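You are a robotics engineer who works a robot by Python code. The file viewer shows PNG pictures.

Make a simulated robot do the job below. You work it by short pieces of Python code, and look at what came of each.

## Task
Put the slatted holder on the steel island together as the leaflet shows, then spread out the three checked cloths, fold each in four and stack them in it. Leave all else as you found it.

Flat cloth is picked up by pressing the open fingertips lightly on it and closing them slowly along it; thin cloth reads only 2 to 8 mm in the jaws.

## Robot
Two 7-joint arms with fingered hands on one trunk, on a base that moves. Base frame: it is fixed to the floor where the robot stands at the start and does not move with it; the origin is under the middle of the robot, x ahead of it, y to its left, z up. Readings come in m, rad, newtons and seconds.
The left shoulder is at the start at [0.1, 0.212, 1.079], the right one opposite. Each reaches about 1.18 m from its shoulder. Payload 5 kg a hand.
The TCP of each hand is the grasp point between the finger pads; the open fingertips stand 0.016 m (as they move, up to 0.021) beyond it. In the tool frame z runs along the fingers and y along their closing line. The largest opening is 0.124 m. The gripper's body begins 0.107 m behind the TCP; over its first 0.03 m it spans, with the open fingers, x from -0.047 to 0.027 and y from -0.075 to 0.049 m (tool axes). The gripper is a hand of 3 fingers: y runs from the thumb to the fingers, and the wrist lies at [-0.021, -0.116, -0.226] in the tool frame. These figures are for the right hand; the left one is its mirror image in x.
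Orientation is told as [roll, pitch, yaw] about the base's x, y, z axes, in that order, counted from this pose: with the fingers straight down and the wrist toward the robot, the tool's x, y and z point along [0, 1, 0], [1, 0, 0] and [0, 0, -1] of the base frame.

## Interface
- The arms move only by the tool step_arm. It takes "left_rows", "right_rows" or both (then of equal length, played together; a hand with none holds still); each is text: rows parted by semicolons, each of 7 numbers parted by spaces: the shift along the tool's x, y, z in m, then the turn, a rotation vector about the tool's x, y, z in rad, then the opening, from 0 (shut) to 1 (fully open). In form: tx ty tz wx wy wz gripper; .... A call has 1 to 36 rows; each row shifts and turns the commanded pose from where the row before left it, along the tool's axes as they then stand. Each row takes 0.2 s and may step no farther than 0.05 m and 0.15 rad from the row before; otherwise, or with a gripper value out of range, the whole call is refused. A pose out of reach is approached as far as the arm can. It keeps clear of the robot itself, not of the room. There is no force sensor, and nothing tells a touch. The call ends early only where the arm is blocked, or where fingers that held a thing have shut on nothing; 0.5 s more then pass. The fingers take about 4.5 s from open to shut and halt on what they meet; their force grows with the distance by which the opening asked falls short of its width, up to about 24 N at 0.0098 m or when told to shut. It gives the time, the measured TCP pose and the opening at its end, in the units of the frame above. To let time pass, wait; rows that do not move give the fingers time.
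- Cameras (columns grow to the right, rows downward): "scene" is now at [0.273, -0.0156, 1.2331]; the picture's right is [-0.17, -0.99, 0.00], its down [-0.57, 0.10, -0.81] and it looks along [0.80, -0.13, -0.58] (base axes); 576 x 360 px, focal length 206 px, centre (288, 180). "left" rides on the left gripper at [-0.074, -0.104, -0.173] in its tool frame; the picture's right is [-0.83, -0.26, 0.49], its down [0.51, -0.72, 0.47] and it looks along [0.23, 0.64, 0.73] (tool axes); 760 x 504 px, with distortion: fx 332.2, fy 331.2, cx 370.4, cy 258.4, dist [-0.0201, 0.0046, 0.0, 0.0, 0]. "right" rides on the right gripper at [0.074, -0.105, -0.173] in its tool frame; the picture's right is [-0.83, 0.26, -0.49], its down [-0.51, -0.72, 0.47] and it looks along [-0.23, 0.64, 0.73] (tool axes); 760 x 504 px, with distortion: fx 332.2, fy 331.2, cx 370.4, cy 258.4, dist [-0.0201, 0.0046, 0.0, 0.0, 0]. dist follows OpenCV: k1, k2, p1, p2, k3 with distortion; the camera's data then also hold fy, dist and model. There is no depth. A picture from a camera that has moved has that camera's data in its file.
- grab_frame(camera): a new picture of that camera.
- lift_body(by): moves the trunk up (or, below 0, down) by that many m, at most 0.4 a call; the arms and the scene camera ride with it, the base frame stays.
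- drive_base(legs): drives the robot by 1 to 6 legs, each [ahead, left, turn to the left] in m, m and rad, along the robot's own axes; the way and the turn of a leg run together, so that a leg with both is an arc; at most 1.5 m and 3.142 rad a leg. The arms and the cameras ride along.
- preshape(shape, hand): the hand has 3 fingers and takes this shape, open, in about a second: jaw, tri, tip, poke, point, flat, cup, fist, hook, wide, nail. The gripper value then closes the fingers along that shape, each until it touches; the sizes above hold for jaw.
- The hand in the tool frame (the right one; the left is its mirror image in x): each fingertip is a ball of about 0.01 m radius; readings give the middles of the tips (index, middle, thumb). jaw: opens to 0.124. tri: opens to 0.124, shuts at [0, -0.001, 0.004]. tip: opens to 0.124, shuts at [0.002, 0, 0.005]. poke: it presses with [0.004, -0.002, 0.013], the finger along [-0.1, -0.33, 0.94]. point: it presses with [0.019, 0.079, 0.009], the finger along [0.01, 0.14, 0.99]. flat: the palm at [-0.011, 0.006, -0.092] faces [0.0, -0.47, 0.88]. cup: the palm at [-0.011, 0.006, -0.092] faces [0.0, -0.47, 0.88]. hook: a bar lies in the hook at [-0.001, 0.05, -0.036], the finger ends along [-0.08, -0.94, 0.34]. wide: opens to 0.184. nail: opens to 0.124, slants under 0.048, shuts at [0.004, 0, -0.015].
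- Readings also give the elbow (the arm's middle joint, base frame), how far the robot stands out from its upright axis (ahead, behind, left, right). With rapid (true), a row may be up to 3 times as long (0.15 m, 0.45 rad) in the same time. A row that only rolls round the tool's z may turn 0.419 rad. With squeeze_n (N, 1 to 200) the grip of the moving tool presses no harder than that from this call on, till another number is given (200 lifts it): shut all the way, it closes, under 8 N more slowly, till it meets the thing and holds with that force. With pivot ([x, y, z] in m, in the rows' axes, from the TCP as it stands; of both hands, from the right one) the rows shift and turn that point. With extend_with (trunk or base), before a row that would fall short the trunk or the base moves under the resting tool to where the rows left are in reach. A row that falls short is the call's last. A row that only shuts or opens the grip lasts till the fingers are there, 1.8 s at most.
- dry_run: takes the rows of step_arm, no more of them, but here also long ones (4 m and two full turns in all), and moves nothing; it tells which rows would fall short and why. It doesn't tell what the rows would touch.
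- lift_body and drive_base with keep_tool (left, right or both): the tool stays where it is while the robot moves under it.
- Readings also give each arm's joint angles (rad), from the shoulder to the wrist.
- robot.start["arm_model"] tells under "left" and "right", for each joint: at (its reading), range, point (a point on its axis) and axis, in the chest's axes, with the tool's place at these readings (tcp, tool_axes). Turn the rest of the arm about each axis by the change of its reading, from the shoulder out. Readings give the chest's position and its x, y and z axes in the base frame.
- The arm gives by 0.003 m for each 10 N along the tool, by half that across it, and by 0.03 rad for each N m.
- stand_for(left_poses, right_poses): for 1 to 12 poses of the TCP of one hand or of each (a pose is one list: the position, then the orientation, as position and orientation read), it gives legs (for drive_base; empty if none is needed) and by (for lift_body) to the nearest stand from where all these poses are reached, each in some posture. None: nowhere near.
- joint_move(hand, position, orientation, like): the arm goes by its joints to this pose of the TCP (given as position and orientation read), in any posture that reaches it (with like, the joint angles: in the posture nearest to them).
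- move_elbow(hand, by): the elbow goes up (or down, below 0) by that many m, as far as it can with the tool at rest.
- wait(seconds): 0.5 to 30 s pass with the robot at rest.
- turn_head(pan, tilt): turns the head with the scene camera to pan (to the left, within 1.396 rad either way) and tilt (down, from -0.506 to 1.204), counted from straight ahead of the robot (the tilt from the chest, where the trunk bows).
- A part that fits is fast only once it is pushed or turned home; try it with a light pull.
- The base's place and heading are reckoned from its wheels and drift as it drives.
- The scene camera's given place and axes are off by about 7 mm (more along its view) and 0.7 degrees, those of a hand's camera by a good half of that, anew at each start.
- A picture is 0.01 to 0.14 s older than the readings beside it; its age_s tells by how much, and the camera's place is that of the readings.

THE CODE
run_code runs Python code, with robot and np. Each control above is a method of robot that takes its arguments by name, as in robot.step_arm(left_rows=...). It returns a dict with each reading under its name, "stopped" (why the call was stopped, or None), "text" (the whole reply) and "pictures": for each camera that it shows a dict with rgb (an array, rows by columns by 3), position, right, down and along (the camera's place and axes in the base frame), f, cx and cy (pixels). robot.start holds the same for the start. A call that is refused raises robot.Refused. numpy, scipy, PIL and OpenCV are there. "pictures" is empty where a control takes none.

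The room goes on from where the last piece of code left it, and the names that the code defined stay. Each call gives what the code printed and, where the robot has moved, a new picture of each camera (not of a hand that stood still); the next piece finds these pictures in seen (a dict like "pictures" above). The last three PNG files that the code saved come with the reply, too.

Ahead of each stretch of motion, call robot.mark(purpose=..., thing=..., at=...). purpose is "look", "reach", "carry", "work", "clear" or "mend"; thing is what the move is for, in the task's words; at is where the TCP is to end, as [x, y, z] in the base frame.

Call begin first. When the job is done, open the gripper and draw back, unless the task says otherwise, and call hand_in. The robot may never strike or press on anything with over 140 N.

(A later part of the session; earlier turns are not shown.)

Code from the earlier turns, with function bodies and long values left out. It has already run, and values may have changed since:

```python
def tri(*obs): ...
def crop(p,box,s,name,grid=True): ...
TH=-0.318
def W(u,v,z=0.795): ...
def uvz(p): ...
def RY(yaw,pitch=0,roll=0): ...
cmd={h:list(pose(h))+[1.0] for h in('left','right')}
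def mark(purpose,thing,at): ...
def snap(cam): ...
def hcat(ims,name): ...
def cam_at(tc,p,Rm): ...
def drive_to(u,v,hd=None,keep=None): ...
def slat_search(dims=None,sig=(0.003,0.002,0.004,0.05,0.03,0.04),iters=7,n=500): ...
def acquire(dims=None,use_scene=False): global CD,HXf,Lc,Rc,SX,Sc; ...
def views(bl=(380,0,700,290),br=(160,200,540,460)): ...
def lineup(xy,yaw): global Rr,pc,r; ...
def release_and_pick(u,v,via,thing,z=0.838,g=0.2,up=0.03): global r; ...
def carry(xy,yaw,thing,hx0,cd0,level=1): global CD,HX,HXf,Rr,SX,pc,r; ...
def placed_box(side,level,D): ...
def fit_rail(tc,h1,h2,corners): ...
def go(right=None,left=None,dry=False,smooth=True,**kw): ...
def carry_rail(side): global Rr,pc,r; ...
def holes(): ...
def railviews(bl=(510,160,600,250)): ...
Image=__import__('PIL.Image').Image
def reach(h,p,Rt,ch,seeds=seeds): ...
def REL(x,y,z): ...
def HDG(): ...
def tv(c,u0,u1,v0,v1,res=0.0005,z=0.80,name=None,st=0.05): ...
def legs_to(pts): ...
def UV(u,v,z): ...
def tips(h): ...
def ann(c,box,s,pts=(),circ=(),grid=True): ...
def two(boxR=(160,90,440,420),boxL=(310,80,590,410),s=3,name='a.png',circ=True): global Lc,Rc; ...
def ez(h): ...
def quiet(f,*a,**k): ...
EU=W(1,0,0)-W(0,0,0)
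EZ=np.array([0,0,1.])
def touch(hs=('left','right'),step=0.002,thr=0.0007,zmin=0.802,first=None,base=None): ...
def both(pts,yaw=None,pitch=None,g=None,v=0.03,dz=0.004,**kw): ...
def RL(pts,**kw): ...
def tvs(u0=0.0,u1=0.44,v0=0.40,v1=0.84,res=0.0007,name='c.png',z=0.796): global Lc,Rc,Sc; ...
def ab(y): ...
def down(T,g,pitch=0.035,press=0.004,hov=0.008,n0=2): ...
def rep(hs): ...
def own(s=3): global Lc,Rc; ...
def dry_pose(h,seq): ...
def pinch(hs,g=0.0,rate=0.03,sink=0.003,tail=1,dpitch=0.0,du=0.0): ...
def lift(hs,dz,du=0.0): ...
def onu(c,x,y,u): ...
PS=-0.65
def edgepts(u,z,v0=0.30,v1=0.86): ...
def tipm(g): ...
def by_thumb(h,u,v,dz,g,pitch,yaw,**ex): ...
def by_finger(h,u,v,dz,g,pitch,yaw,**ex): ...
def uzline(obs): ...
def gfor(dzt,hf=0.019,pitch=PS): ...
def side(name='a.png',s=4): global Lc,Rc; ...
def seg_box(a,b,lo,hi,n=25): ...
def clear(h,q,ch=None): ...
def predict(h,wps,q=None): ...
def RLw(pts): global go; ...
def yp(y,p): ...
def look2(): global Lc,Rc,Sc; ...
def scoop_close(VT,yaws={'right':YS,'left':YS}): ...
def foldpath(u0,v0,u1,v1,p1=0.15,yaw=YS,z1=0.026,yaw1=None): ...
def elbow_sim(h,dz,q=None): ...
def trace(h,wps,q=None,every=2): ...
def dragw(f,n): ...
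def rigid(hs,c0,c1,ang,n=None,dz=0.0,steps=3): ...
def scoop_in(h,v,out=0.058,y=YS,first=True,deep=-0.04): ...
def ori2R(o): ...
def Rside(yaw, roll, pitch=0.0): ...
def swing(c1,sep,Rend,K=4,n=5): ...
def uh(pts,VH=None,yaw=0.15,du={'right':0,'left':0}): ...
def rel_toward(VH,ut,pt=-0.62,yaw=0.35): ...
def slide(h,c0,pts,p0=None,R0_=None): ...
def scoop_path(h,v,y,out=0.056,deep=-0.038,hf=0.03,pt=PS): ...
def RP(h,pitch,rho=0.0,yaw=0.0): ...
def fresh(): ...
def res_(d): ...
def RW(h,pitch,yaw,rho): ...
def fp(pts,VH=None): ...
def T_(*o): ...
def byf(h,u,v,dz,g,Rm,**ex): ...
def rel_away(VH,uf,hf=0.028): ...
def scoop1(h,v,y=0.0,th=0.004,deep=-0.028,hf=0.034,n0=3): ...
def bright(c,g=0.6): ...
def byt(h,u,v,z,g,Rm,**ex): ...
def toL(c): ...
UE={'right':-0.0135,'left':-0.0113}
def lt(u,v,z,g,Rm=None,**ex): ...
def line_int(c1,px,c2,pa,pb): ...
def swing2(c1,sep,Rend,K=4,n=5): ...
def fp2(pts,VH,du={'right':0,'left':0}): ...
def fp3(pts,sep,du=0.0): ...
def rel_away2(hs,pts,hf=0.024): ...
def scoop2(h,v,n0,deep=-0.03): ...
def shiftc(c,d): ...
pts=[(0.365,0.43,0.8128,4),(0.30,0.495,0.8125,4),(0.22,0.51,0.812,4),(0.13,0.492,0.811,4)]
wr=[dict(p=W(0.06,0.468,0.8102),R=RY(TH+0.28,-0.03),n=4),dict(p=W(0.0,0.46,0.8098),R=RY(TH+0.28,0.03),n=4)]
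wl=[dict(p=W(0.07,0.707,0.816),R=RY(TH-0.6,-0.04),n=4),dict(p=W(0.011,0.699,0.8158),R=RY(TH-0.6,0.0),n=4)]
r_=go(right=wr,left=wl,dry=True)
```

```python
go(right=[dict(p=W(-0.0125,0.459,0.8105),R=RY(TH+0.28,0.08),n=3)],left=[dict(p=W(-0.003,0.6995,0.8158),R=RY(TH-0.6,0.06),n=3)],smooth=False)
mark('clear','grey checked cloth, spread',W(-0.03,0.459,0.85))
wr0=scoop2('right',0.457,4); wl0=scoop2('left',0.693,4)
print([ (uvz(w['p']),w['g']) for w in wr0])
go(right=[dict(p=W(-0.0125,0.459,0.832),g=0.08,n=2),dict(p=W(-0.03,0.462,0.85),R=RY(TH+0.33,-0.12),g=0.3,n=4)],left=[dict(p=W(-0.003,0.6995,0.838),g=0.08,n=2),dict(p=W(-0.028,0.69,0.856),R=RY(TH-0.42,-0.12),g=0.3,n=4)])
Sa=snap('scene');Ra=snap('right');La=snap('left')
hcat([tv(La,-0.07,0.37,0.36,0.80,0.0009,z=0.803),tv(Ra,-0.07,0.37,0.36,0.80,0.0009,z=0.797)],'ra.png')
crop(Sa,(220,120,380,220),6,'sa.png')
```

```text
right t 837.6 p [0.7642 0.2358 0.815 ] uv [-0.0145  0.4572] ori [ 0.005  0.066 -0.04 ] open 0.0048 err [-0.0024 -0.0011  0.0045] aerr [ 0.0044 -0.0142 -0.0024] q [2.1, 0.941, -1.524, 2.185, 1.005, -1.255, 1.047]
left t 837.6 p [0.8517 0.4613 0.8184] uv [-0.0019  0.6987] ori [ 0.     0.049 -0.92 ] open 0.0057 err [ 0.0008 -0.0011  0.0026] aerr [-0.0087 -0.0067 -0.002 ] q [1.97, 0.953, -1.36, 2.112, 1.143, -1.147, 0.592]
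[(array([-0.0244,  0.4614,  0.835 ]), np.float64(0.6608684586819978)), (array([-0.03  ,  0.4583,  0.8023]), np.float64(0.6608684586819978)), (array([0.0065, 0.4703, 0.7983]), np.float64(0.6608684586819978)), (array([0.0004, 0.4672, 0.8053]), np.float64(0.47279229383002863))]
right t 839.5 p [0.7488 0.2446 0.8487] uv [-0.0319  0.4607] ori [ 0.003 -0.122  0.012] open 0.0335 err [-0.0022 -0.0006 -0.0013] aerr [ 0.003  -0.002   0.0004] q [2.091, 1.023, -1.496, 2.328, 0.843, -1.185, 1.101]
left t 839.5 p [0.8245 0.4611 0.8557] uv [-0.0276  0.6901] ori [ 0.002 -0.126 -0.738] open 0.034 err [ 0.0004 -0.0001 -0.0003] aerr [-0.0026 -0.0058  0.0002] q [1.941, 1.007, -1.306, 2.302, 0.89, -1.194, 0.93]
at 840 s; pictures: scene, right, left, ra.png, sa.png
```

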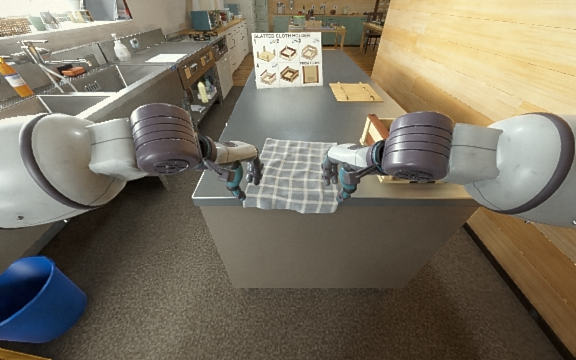

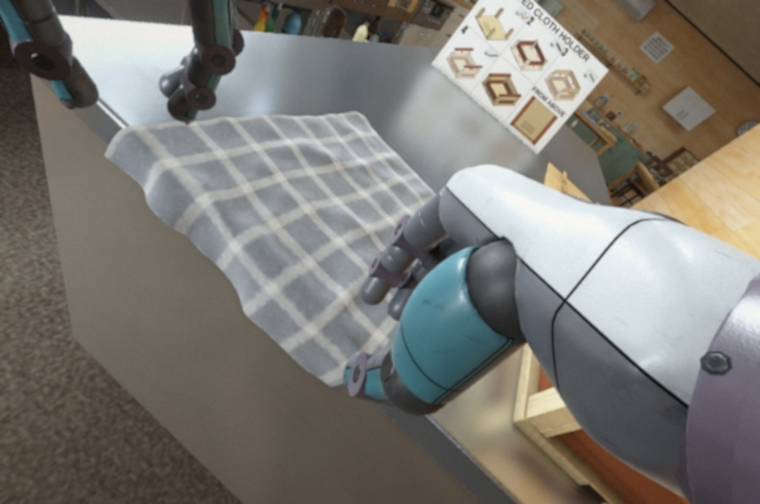

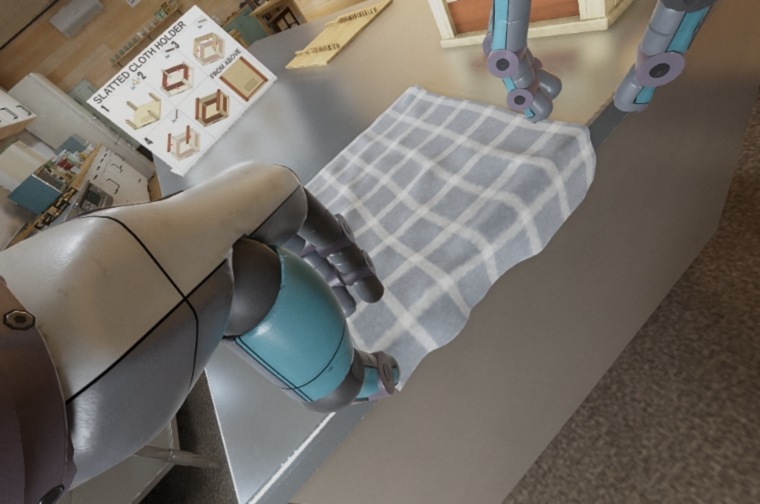

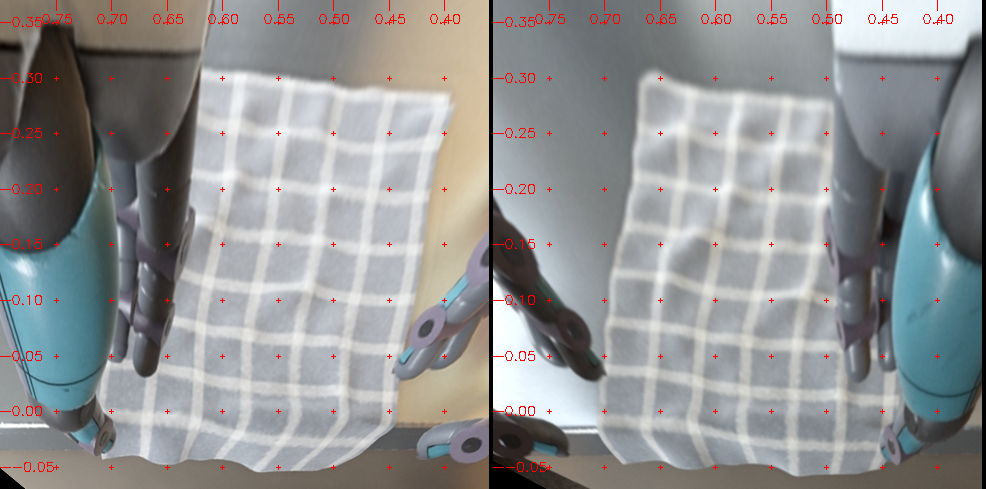

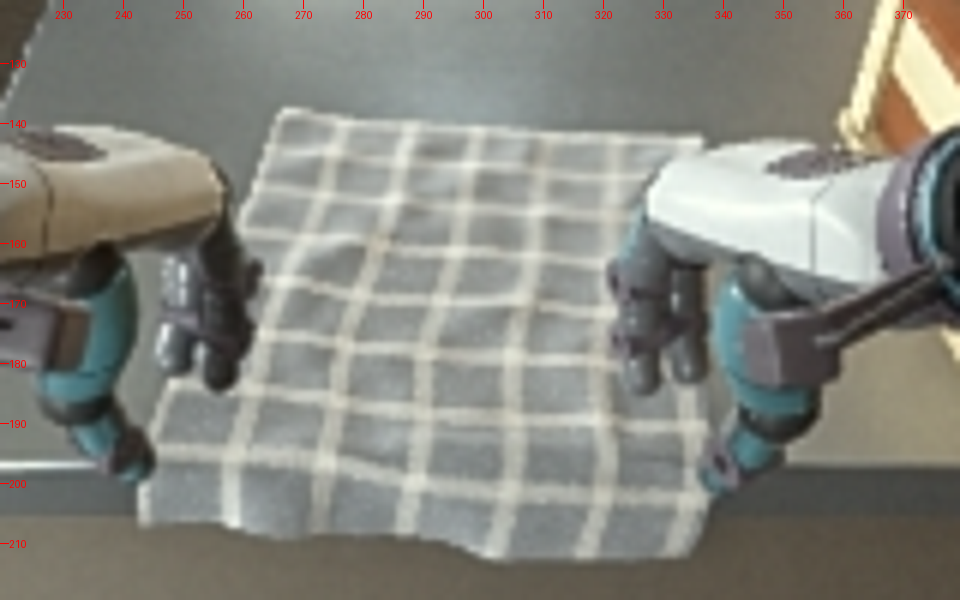

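```python
mark('reach','far corners of the grey checked cloth',W(0.256,0.42,0.811))
wr=[dict(p=W(0.10,0.445,0.865),R=RY(TH+0.3,-0.1),g=0.2,n=4),dict(p=W(0.245,0.423,0.845),g=0.06,n=5),dict(p=W(0.258,0.421,0.825),g=0.04,n=2),dict(p=W(0.258,0.421,0.8108),n=3),dict(n=1)]
wl=[dict(p=W(0.11,0.675,0.87),R=RY(TH-0.45,-0.1),g=0.2,n=4),dict(p=W(0.26,0.652,0.85),g=0.06,n=5),dict(p=W(0.272,0.65,0.831),g=0.04,n=2),dict(p=W(0.272,0.65,0.8168),n=3),dict(n=1)]
r_=go(right=wr,left=wl,dry=True)
if 'every row' in r_['text']:
    go(right=wr,left=wl)
    mark('work','spread the grey checked cloth',W(0.29,0.456,0.811))
    go(right=[dict(p=W(0.291,0.456,0.8108),R=RY(TH+0.39,-0.1),n=6)],left=[dict(p=W(0.283,0.6865,0.8168),R=RY(TH-0.36,-0.1),n=6)])
    Sa=snap('scene');Ra=snap('right');La=snap('left')
    hcat([tv(La,-0.07,0.37,0.36,0.80,0.0009,z=0.803),tv(Ra,-0.07,0.37,0.36,0.80,0.0009,z=0.797)],'ra.png')
    crop(Sa,(220,120,380,220),6,'sa.png')
```

```text
15 every row is in reach
right t 843.6 p [1.0093 0.1153 0.8126] uv [0.256  0.4194] ori [ 0.004 -0.105 -0.019] open 0.0067 err [-0.0024 -0.0009  0.0018] aerr [ 0.0039 -0.0051 -0.0006] q [2.089, 0.728, -1.508, 1.499, 1.08, -0.897, 0.621]
left t 843.6 p [1.0967 0.3281 0.8205] uv [0.2725 0.6488] ori [-0.002 -0.108 -0.764] open 0.0059 err [ 0.0001 -0.0013  0.0037] aerr [-0.007  -0.0044  0.0038] q [1.997, 0.567, -1.332, 1.395, 1.087, -0.956, 0.428]
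right t 845.3 p [1.051  0.1383 0.8127] uv [0.2884 0.4543] ori [ 0.005 -0.098  0.068] open 0.0066 err [-0.003  -0.0009  0.0019] aerr [ 0.0048  0.0023 -0.0035] q [2.096, 0.627, -1.506, 1.351, 1.189, -0.859, 0.454]
left t 845.3 p [1.1178 0.359  0.8213] uv [0.2829 0.6848] ori [-0.006 -0.103 -0.681] open 0.0059 err [-0.0007 -0.0016  0.0045] aerr [-0.0065  0.0014 -0.0036] q [2.004, 0.597, -1.339, 1.381, 1.066, -0.965, 0.48]
at 846 s; pictures: scene, right, left, ra.png, sa.png
```

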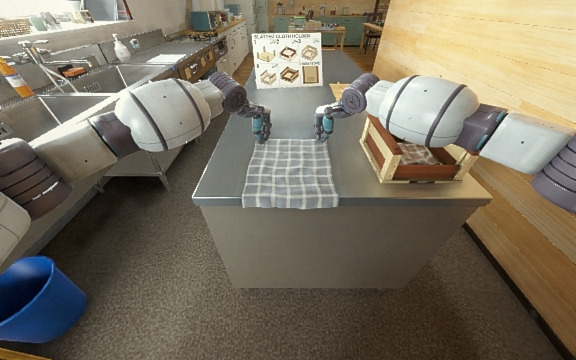

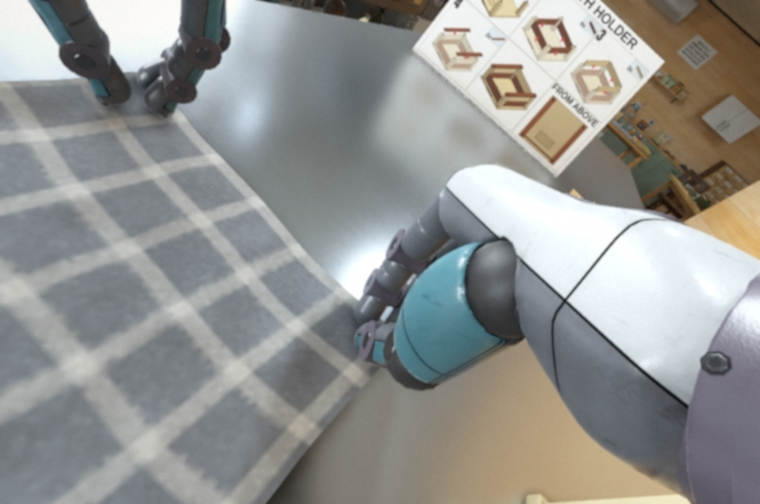

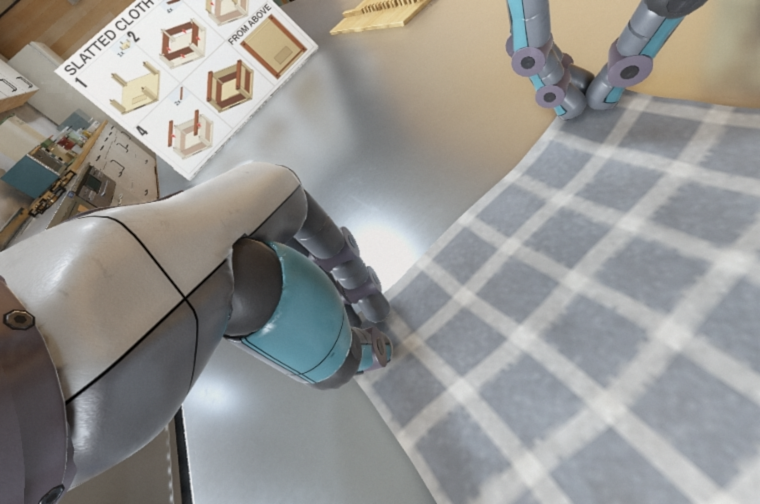

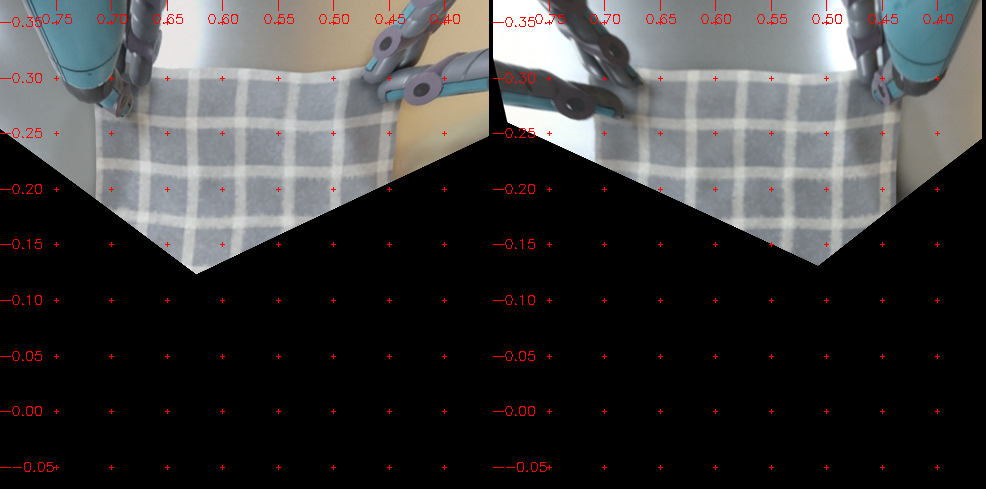

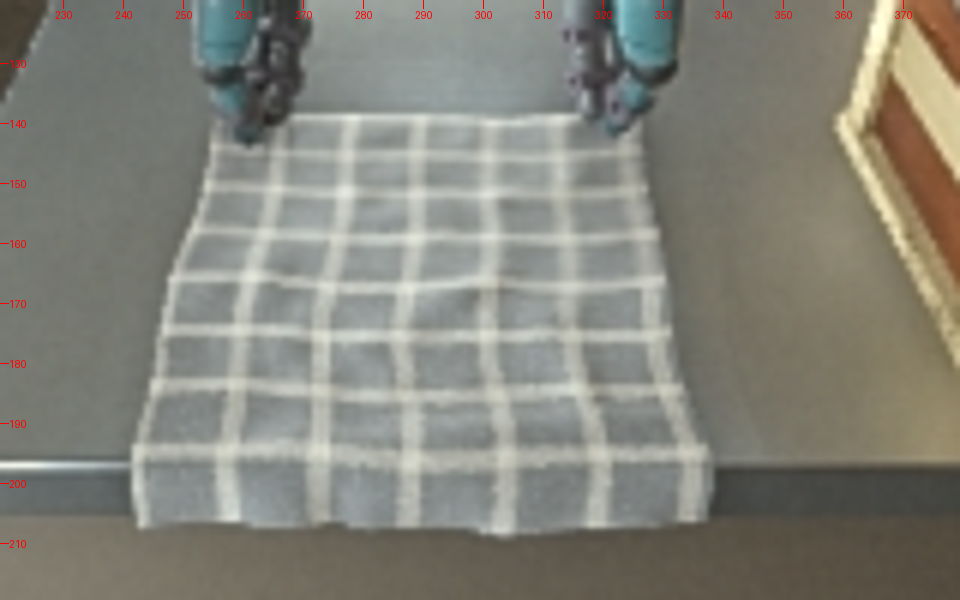

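```python
go(right=[dict(p=cmd['right'][0]+0.0125*EU,n=3)],left=[dict(p=cmd['left'][0]+0.0125*EU,n=3)],smooth=False)
mark('reach','near corners of the grey checked cloth',W(-0.02,0.46,0.85))
wr=[dict(p=cmd['right'][0]+0.025*EZ,n=2),dict(p=W(0.22,0.456,0.865),g=0.15,n=3),dict(p=W(0.05,0.458,0.868),R=RY(TH+0.35,-0.2),g=0.4,n=5),dict(p=W(-0.02,0.46,0.855),R=RY(TH+0.35,-0.28),g=0.55,n=4)]
wl=[dict(p=cmd['left'][0]+0.025*EZ,n=2),dict(p=W(0.215,0.688,0.871),g=0.15,n=3),dict(p=W(0.05,0.692,0.874),R=RY(TH-0.35,-0.2),g=0.4,n=5),dict(p=W(-0.018,0.694,0.861),R=RY(TH-0.35,-0.28),g=0.55,n=4)]
go(right=wr,left=wl)
Sa=snap('scene');Ra=snap('right');La=snap('left')
hcat([tv(La,-0.07,0.37,0.36,0.80,0.0009,z=0.803),tv(Ra,-0.07,0.37,0.36,0.80,0.0009,z=0.797)],'ra.png')
crop(Sa,(220,120,380,220),6,'sa.png'); Rsp,Lsp,Ssp=Ra,La,Sa
```

```text
right t 846.9 p [1.0628 0.1355 0.8155] uv [0.3005 0.4553] ori [ 0.009 -0.096  0.068] open 0.0057 err [-0.0031  0.0003  0.0047] aerr [ 0.0087  0.0046 -0.0031] q [2.096, 0.604, -1.496, 1.304, 1.211, -0.859, 0.419]
left t 846.9 p [1.1295 0.3563 0.8206] uv [0.2948 0.6859] ori [-0.006 -0.103 -0.681] open 0.0066 err [-0.0008 -0.0004  0.0038] aerr [-0.0065  0.0014 -0.0036] q [2.004, 0.576, -1.333, 1.332, 1.08, -0.958, 0.447]
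right t 850.6 p [0.7576 0.2388 0.8534] uv [-0.0217  0.458 ] ori [ 0.002 -0.279  0.037] open 0.0646 err [-0.0022 -0.0014 -0.0016] aerr [0.0019 0.0011 0.0056] q [2.023, 1.075, -1.473, 2.37, 0.651, -1.089, 1.141]
left t 850.6 p [0.836  0.4607 0.8605] uv [-0.0166  0.6933] ori [-0.005 -0.284 -0.663] open 0.0611 err [ 0.0011 -0.0011 -0.0005] aerr [-0.0062 -0.0002  0.0036] q [1.89, 1.042, -1.307, 2.36, 0.661, -1.148, 1.08]
at 851 s; pictures: scene, right, left, ra.png, sa.png
```

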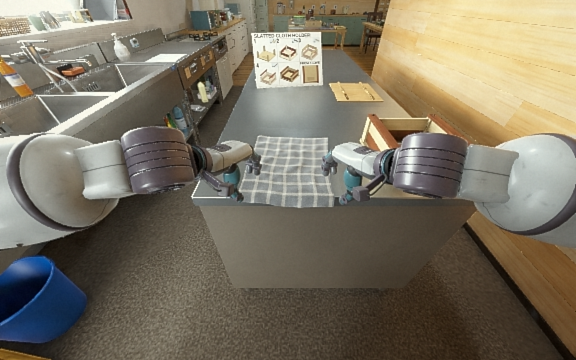

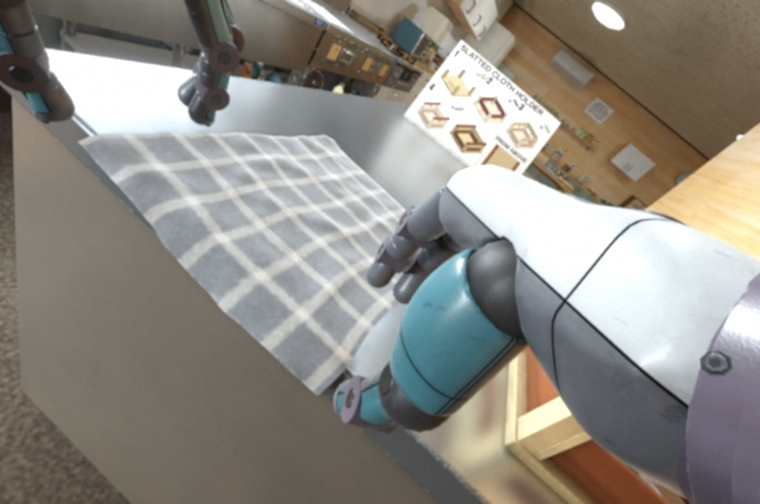

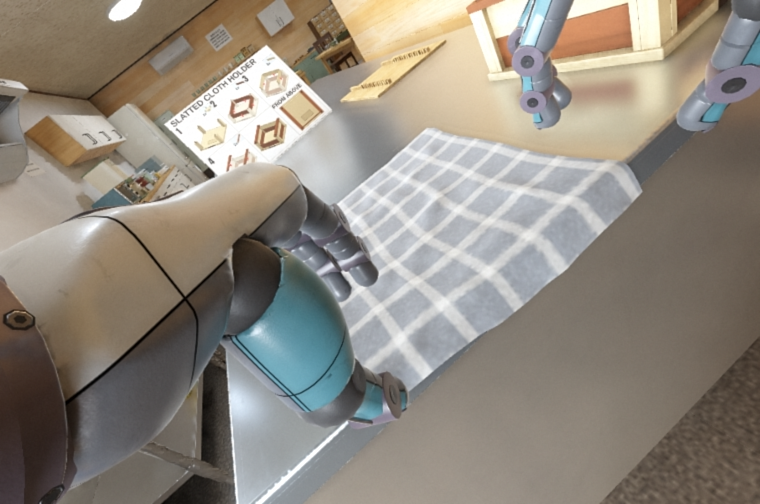

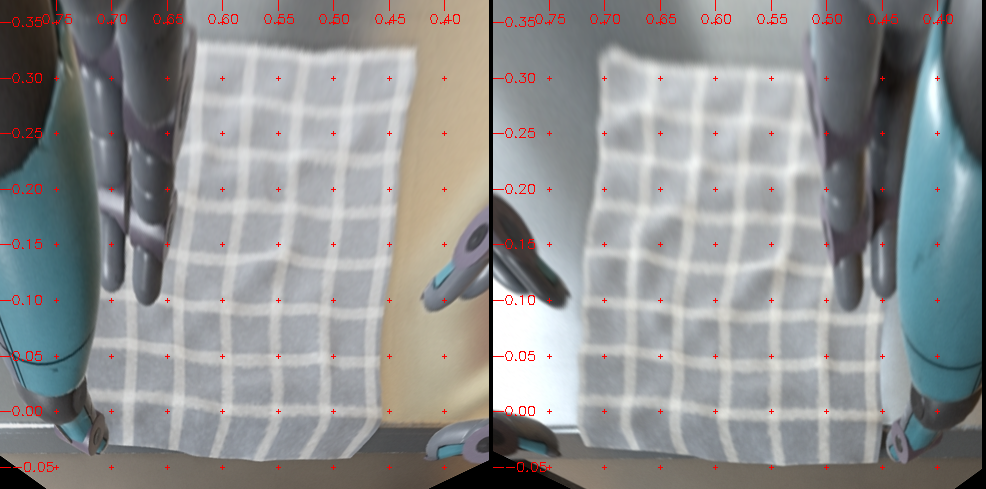

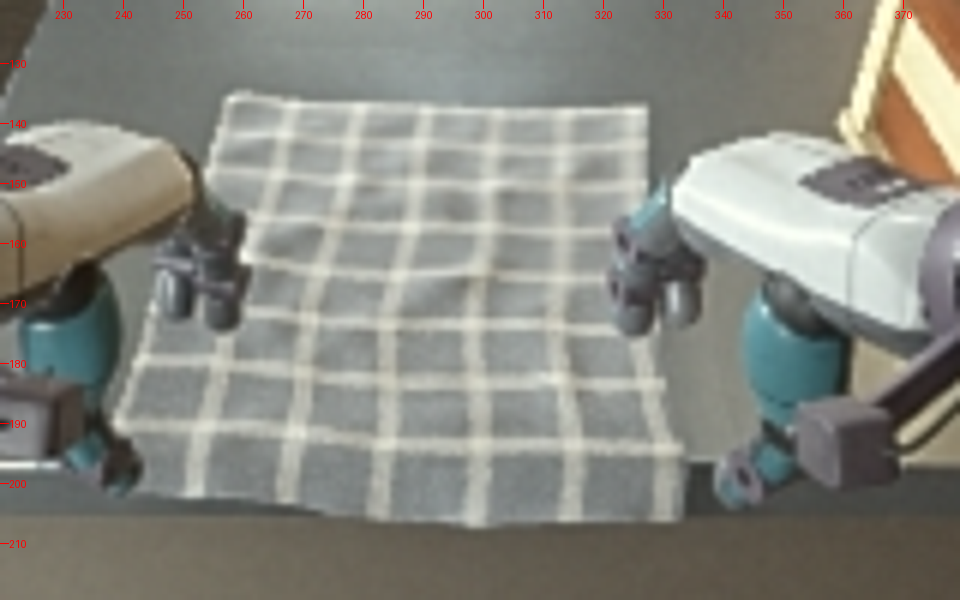

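```python
a=tv(La,-0.07,0.06,0.40,0.78,0.0004,z=0.802); b=tv(Ra,-0.07,0.06,0.40,0.78,0.0004,z=0.796)
Image.fromarray(np.vstack([a,b])).save('ra.png')
print(tri((toL(Ra),79,141),(Sa,238,201)))
P,e=tri((toL(Ra),318,395),(La,641,191)); print('right corner',uvz(P),e)
```

```text
(array([0.8287, 0.4886, 0.8069]), [0.0012, 0.0012])
right corner [-0.0207  0.4566  0.7734] [0.0007, 0.0007]
at 851 s; pictures: ra.png
```

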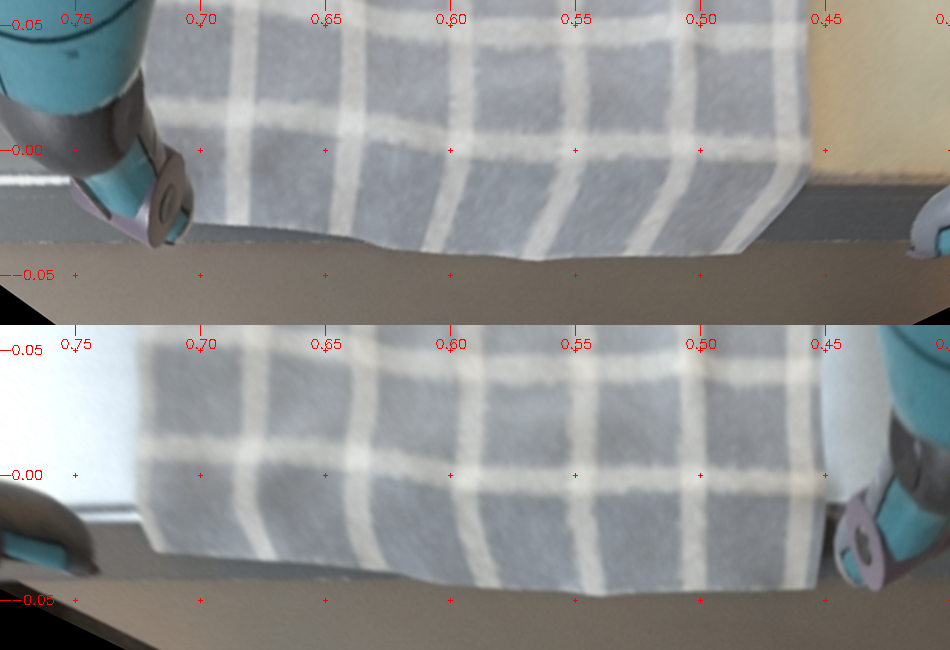

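```python
VT={'right':0.471,'left':0.709}
g1=gfor(-0.03,0.03,PS); print(PS,g1)
wr=[byf('right',0.016,0.492,0.028,0.62,RY(TH+0.35,-0.3),n=3),byf('right',0.016,0.492,0.0108,0.62,RY(TH+0.35,-0.3),n=3),dict(n=1),byf('right',0.0255,0.492,0.0108,0.62,RY(TH+0.35,-0.3),n=3),dict(n=1),by_thumb('right',UE['right']-0.047,0.463,-0.026,g1,PS,0.35,n=4)]
wl=[byf('left',0.022,0.688,0.028,0.62,RY(TH-0.35,-0.3),n=3),byf('left',0.022,0.688,0.0108,0.62,RY(TH-0.35,-0.3),n=3),dict(n=1),byf('left',0.017,0.688,0.0108,0.62,RY(TH-0.35,-0.3),n=3),dict(n=1),by_thumb('left',UE['left']-0.053,0.718,-0.026,g1,PS,0.35,n=4)]
for w in (wr,wl):
    for a in w:
        if 'p' in a: f,t=tipm(a['g']); print(uvz(a['p']+a['R']@f),uvz(a['p']+a['R']@t))
r_=go(right=wr,left=wl,dry=True,smooth=False)
```

```text
-0.65 0.6608684586819978
[0.016 0.492 0.823] [-0.0714  0.4601  0.7963]
[0.016  0.492  0.8058] [-0.0714  0.4601  0.7791]
[0.0255 0.492  0.8058] [-0.0619  0.4601  0.7791]
[0.0168 0.4912 0.829 ] [-0.0605  0.463   0.769 ]
[0.022 0.688 0.829] [-0.0654  0.7199  0.8023]
[0.022  0.688  0.8118] [-0.0654  0.7199  0.7851]
[0.017  0.688  0.8118] [-0.0704  0.7199  0.7851]
[0.013  0.6898 0.835 ] [-0.0643  0.718   0.775 ]
15 every row is in reach
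at 851 s; pictures: scene
```

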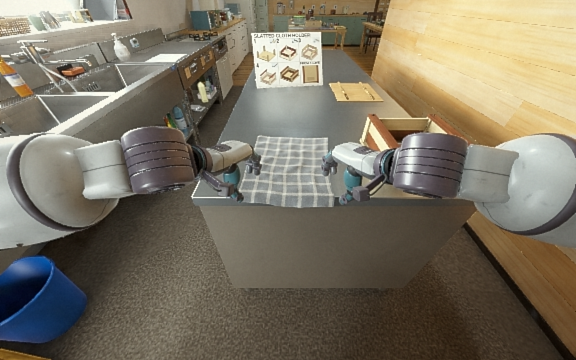

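```python
go(right=wr,left=wl,smooth=False)
Sa=snap('scene');Ra=snap('right');La=snap('left')
a=tv(La,-0.07,0.08,0.40,0.78,0.0004,z=0.802); b=tv(Ra,-0.07,0.08,0.40,0.78,0.0004,z=0.796)
Image.fromarray(np.vstack([a,b])).save('ra.png')
```

```text
right t 854.2 p [0.7586 0.2546 0.8009] uv [-0.0257  0.4733] ori [ 0.007 -0.648  0.026] open 0.0808 err [-0.0026 -0.0023 -0.0014] aerr [ 0.0055  0.0022 -0.0018] q [1.689, 1.1, -1.487, 2.417, -0.157, -0.979, 1.48]
left t 854.2 p [0.8297 0.474  0.8083] uv [-0.0267  0.7039] ori [ 0.    -0.654 -0.663] open 0.082 err [ 0.0007 -0.001  -0.    ] aerr [-0.0025 -0.0031  0.005 ] q [1.534, 1.14, -1.302, 2.424, -0.12, -0.923, 1.395]
at 854 s; pictures: scene, right, left, ra.png
```

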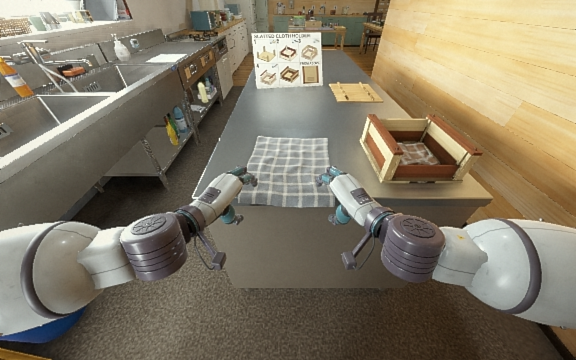

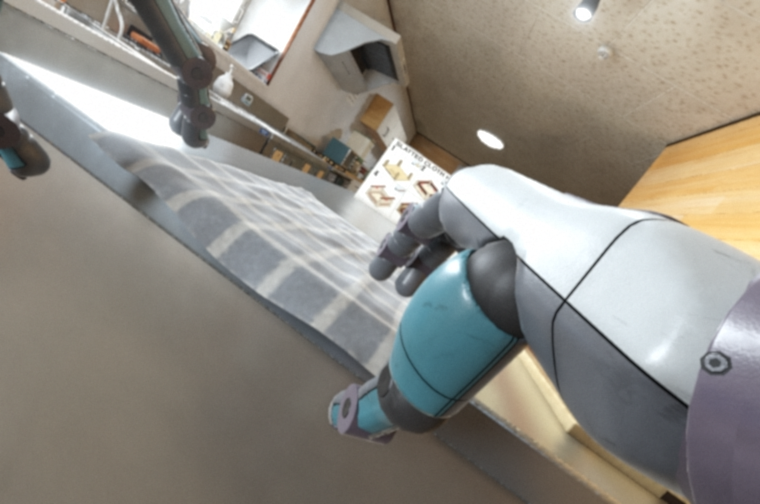

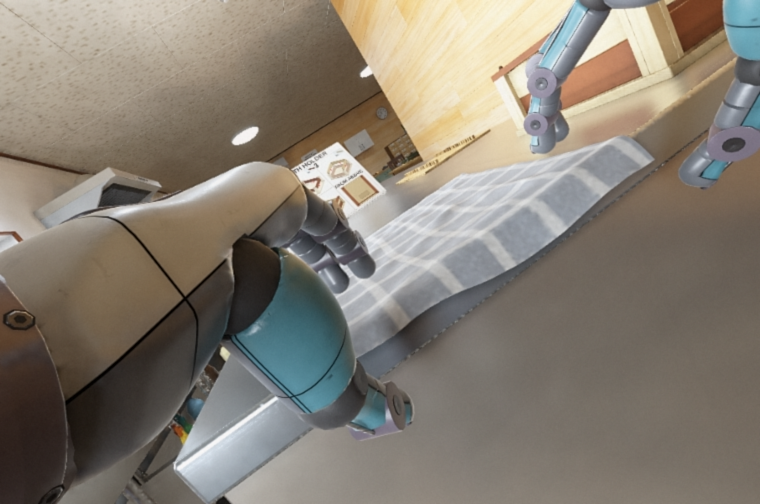

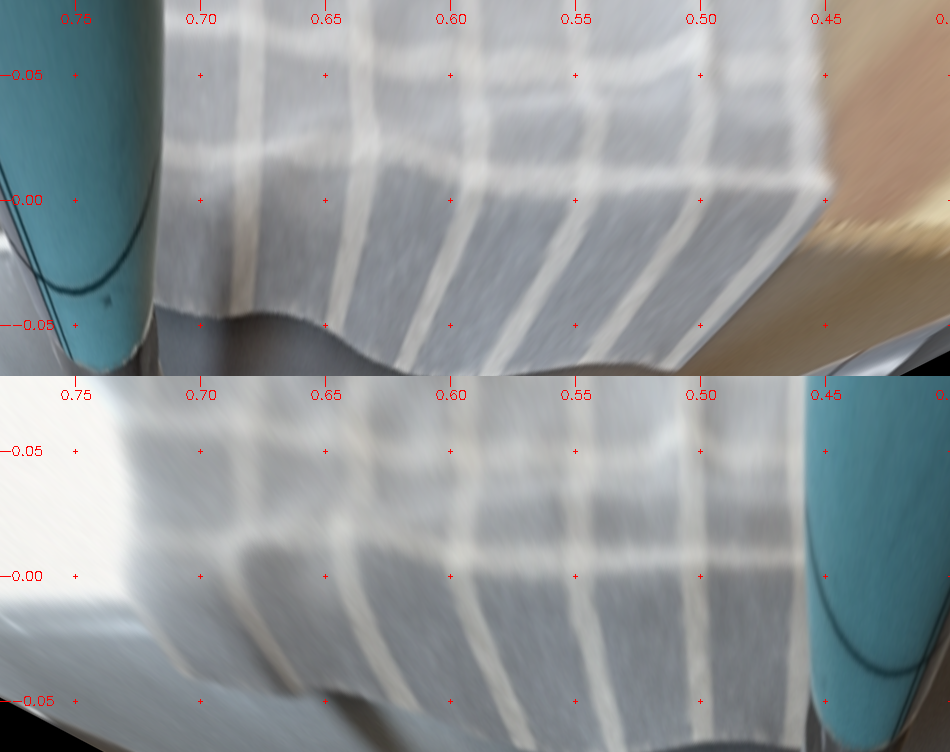

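```python
hcat([ann(La,(540,110,700,230),4),ann(Ra,(280,290,420,410),4)],'ra.png')
hcat([ann(La,(320,260,480,380),4),ann(Ra,(70,110,210,230),4)],'rb.png')
```

```text
at 854 s; pictures: ra.png, rb.png
```

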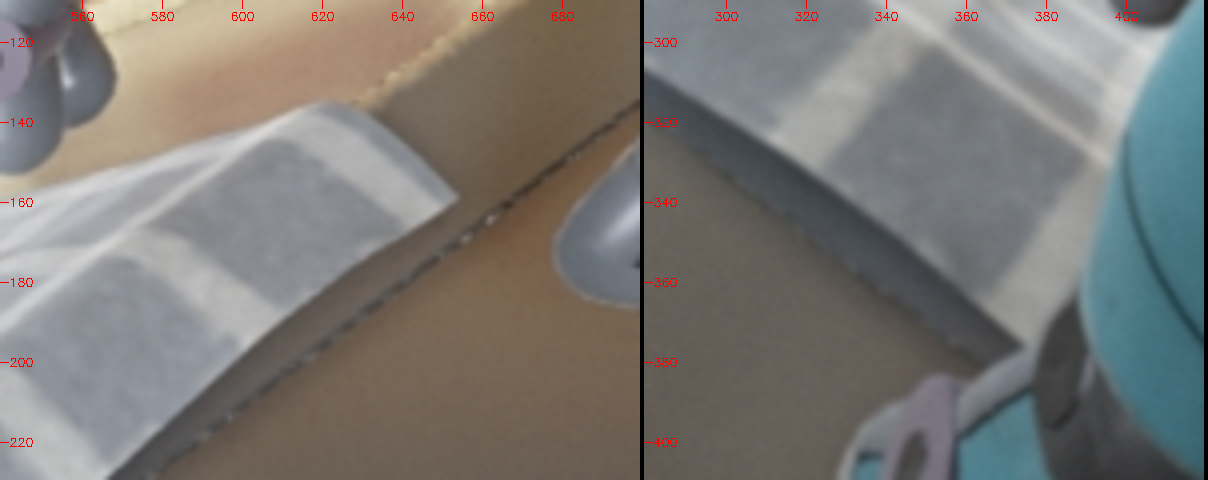

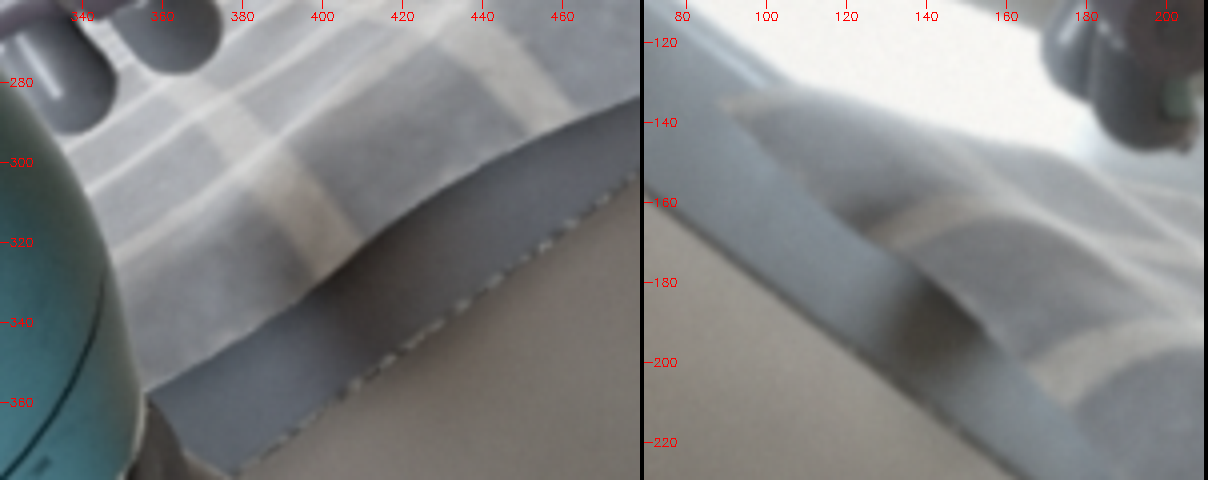

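```python
for nm,a,b in [('R hem stripe0',(370,371),(646.5,164)),('R hem stripe1',(318,327),(606,192)),('R cross1',(347,298),(574,170)),('L stripe5',(129,170.5),(404,324)),('L stripe4',(171,206),(459,291))]:
    P,e=tri((toL(Ra),*a),(La,*b)); print(nm,uvz(P),e)
```

```text
R hem stripe0 [-0.0241  0.4652  0.7807] [0.0003, 0.0003]
R hem stripe1 [-0.027   0.509   0.7846] [0.0009, 0.0009]
R cross1 [-0.0062  0.506   0.8049] [0.0009, 0.0009]
L stripe5 [-0.0274  0.6825  0.7951] [0.0, 0.0]
L stripe4 [-0.0286  0.6402  0.7921] [0.0008, 0.0008]
at 854 s; pictures: none, as the robot has not moved
```

```python
mark('reach','near corners of the grey checked cloth',W(-0.015,0.471,0.80))
gd=gfor(-0.034,0.028,PS)
wr=[by_thumb('right',UE['right']-0.035,0.468,-0.035,gd,PS,0.35,n=2),by_thumb('right',UE['right']-0.0135,VT['right'],-0.034,gd,PS,0.35,n=3),by_thumb('right',UE['right']-0.012,VT['right'],-0.016,gfor(-0.016,0.03),PS,0.35,n=4)]
wl=[by_thumb('left',UE['left']-0.035,0.713,-0.027,g1,PS,0.35,n=2),by_thumb('left',UE['left']-0.0165,VT['left'],-0.027,g1,PS,0.35,n=3),by_thumb('left',UE['left']-0.014,VT['left'],-0.016,gfor(-0.016,0.03),PS,0.35,n=4)]
go(right=wr,left=wl,smooth=False)
Ra=snap('right');La=snap('left')
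hcat([ann(La,(500,100,720,260),3),ann(Ra,(40,70,240,230),3)],'ra.png')
hcat([ann(La,(300,240,500,420),3),ann(Ra,(260,240,460,420),3)],'rb.png')
```

```text
right t 856.4 p [0.7854 0.2522 0.8036] uv [0.0005 0.4794] ori [ 0.007 -0.646  0.028] open 0.0592 err [-0.0023 -0.0011 -0.0017] aerr [0.0055 0.0042 0.0002] q [1.721, 1.065, -1.484, 2.361, -0.115, -0.958, 1.466]
left t 856.4 p [0.8567 0.4592 0.8107] uv [0.0035 0.6983] ori [ 0.    -0.654 -0.663] open 0.0597 err [ 0.0007 -0.0008 -0.0006] aerr [-0.0025 -0.0031  0.005 ] q [1.58, 1.098, -1.307, 2.361, -0.075, -0.904, 1.374]
at 856 s; pictures: scene, right, left, ra.png, rb.png
```

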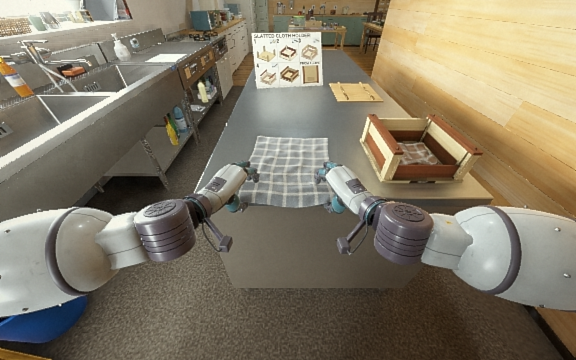

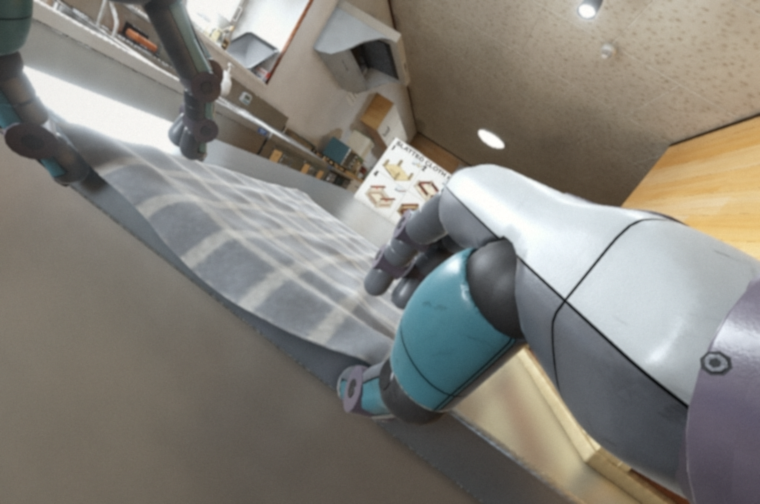

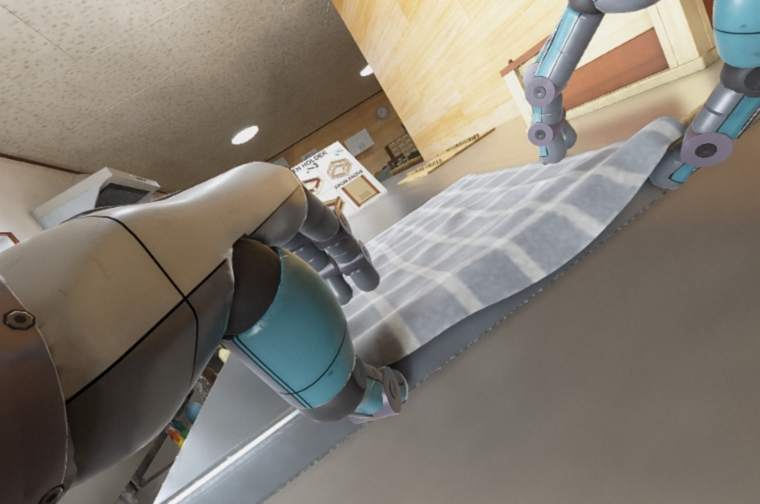

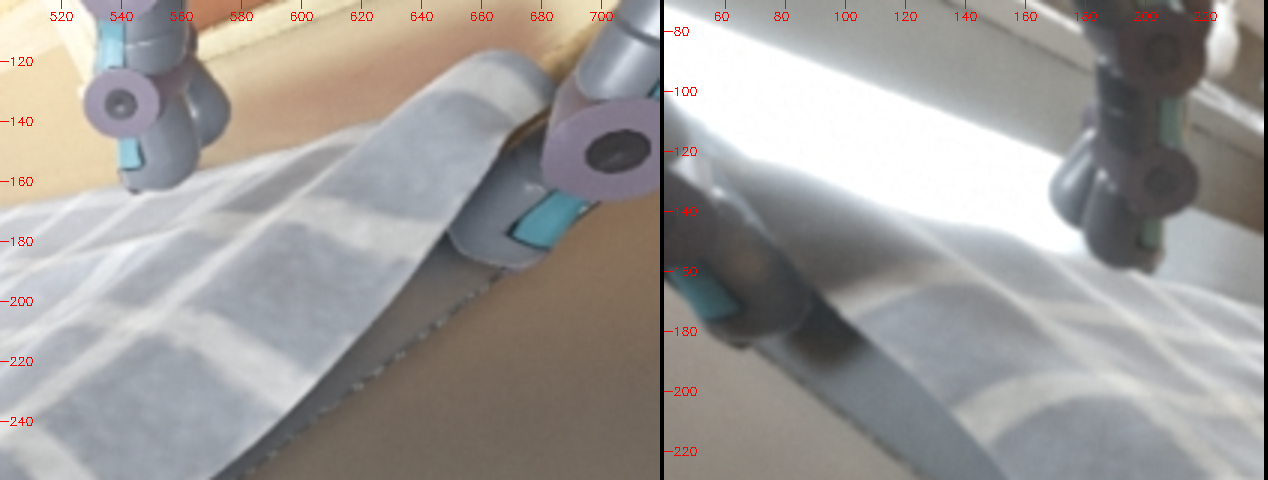

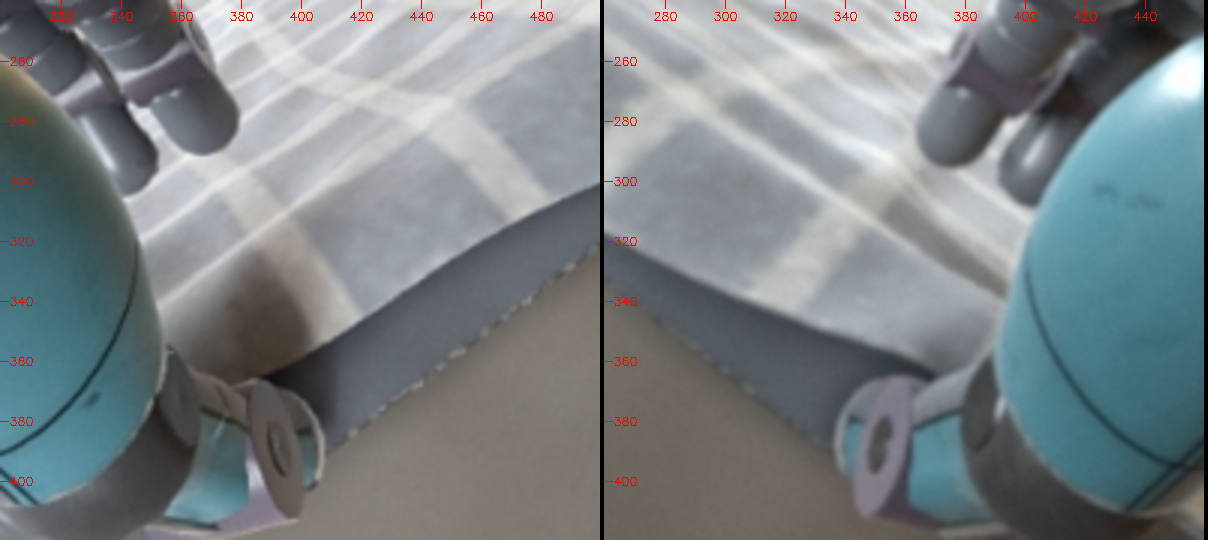

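```python
go(smooth=False,**scoop_close(VT))
Sa=snap('scene');Ra=snap('right');La=snap('left')
hcat([ann(La,(500,80,720,240),3),ann(Ra,(40,70,240,230),3)],'ra.png')
hcat([ann(La,(300,240,500,420),3),ann(Ra,(260,240,460,420),3)],'rb.png')
crop(Sa,(220,120,380,220),6,'sa.png')
```

```text
right t 860.0 p [0.761  0.2516 0.806 ] uv [-0.0225  0.4712] ori [ 0.    -0.551  0.033] open 0.0066 err [-0.003  -0.0011 -0.001 ] aerr [ 0.    -0.001  0.001] q [1.78, 1.093, -1.501, 2.41, 0.044, -0.995, 1.395]
left t 860.0 p [0.8391 0.4724 0.8131] uv [-0.0173  0.7054] ori [ 0.    -0.555 -0.663] open 0.0065 err [-0.     -0.0015  0.0001] aerr [-0.0031 -0.0039  0.005 ] q [1.648, 1.126, -1.332, 2.403, 0.096, -0.949, 1.302]
at 861 s; pictures: scene, right, left, ra.png, rb.png, sa.png
```

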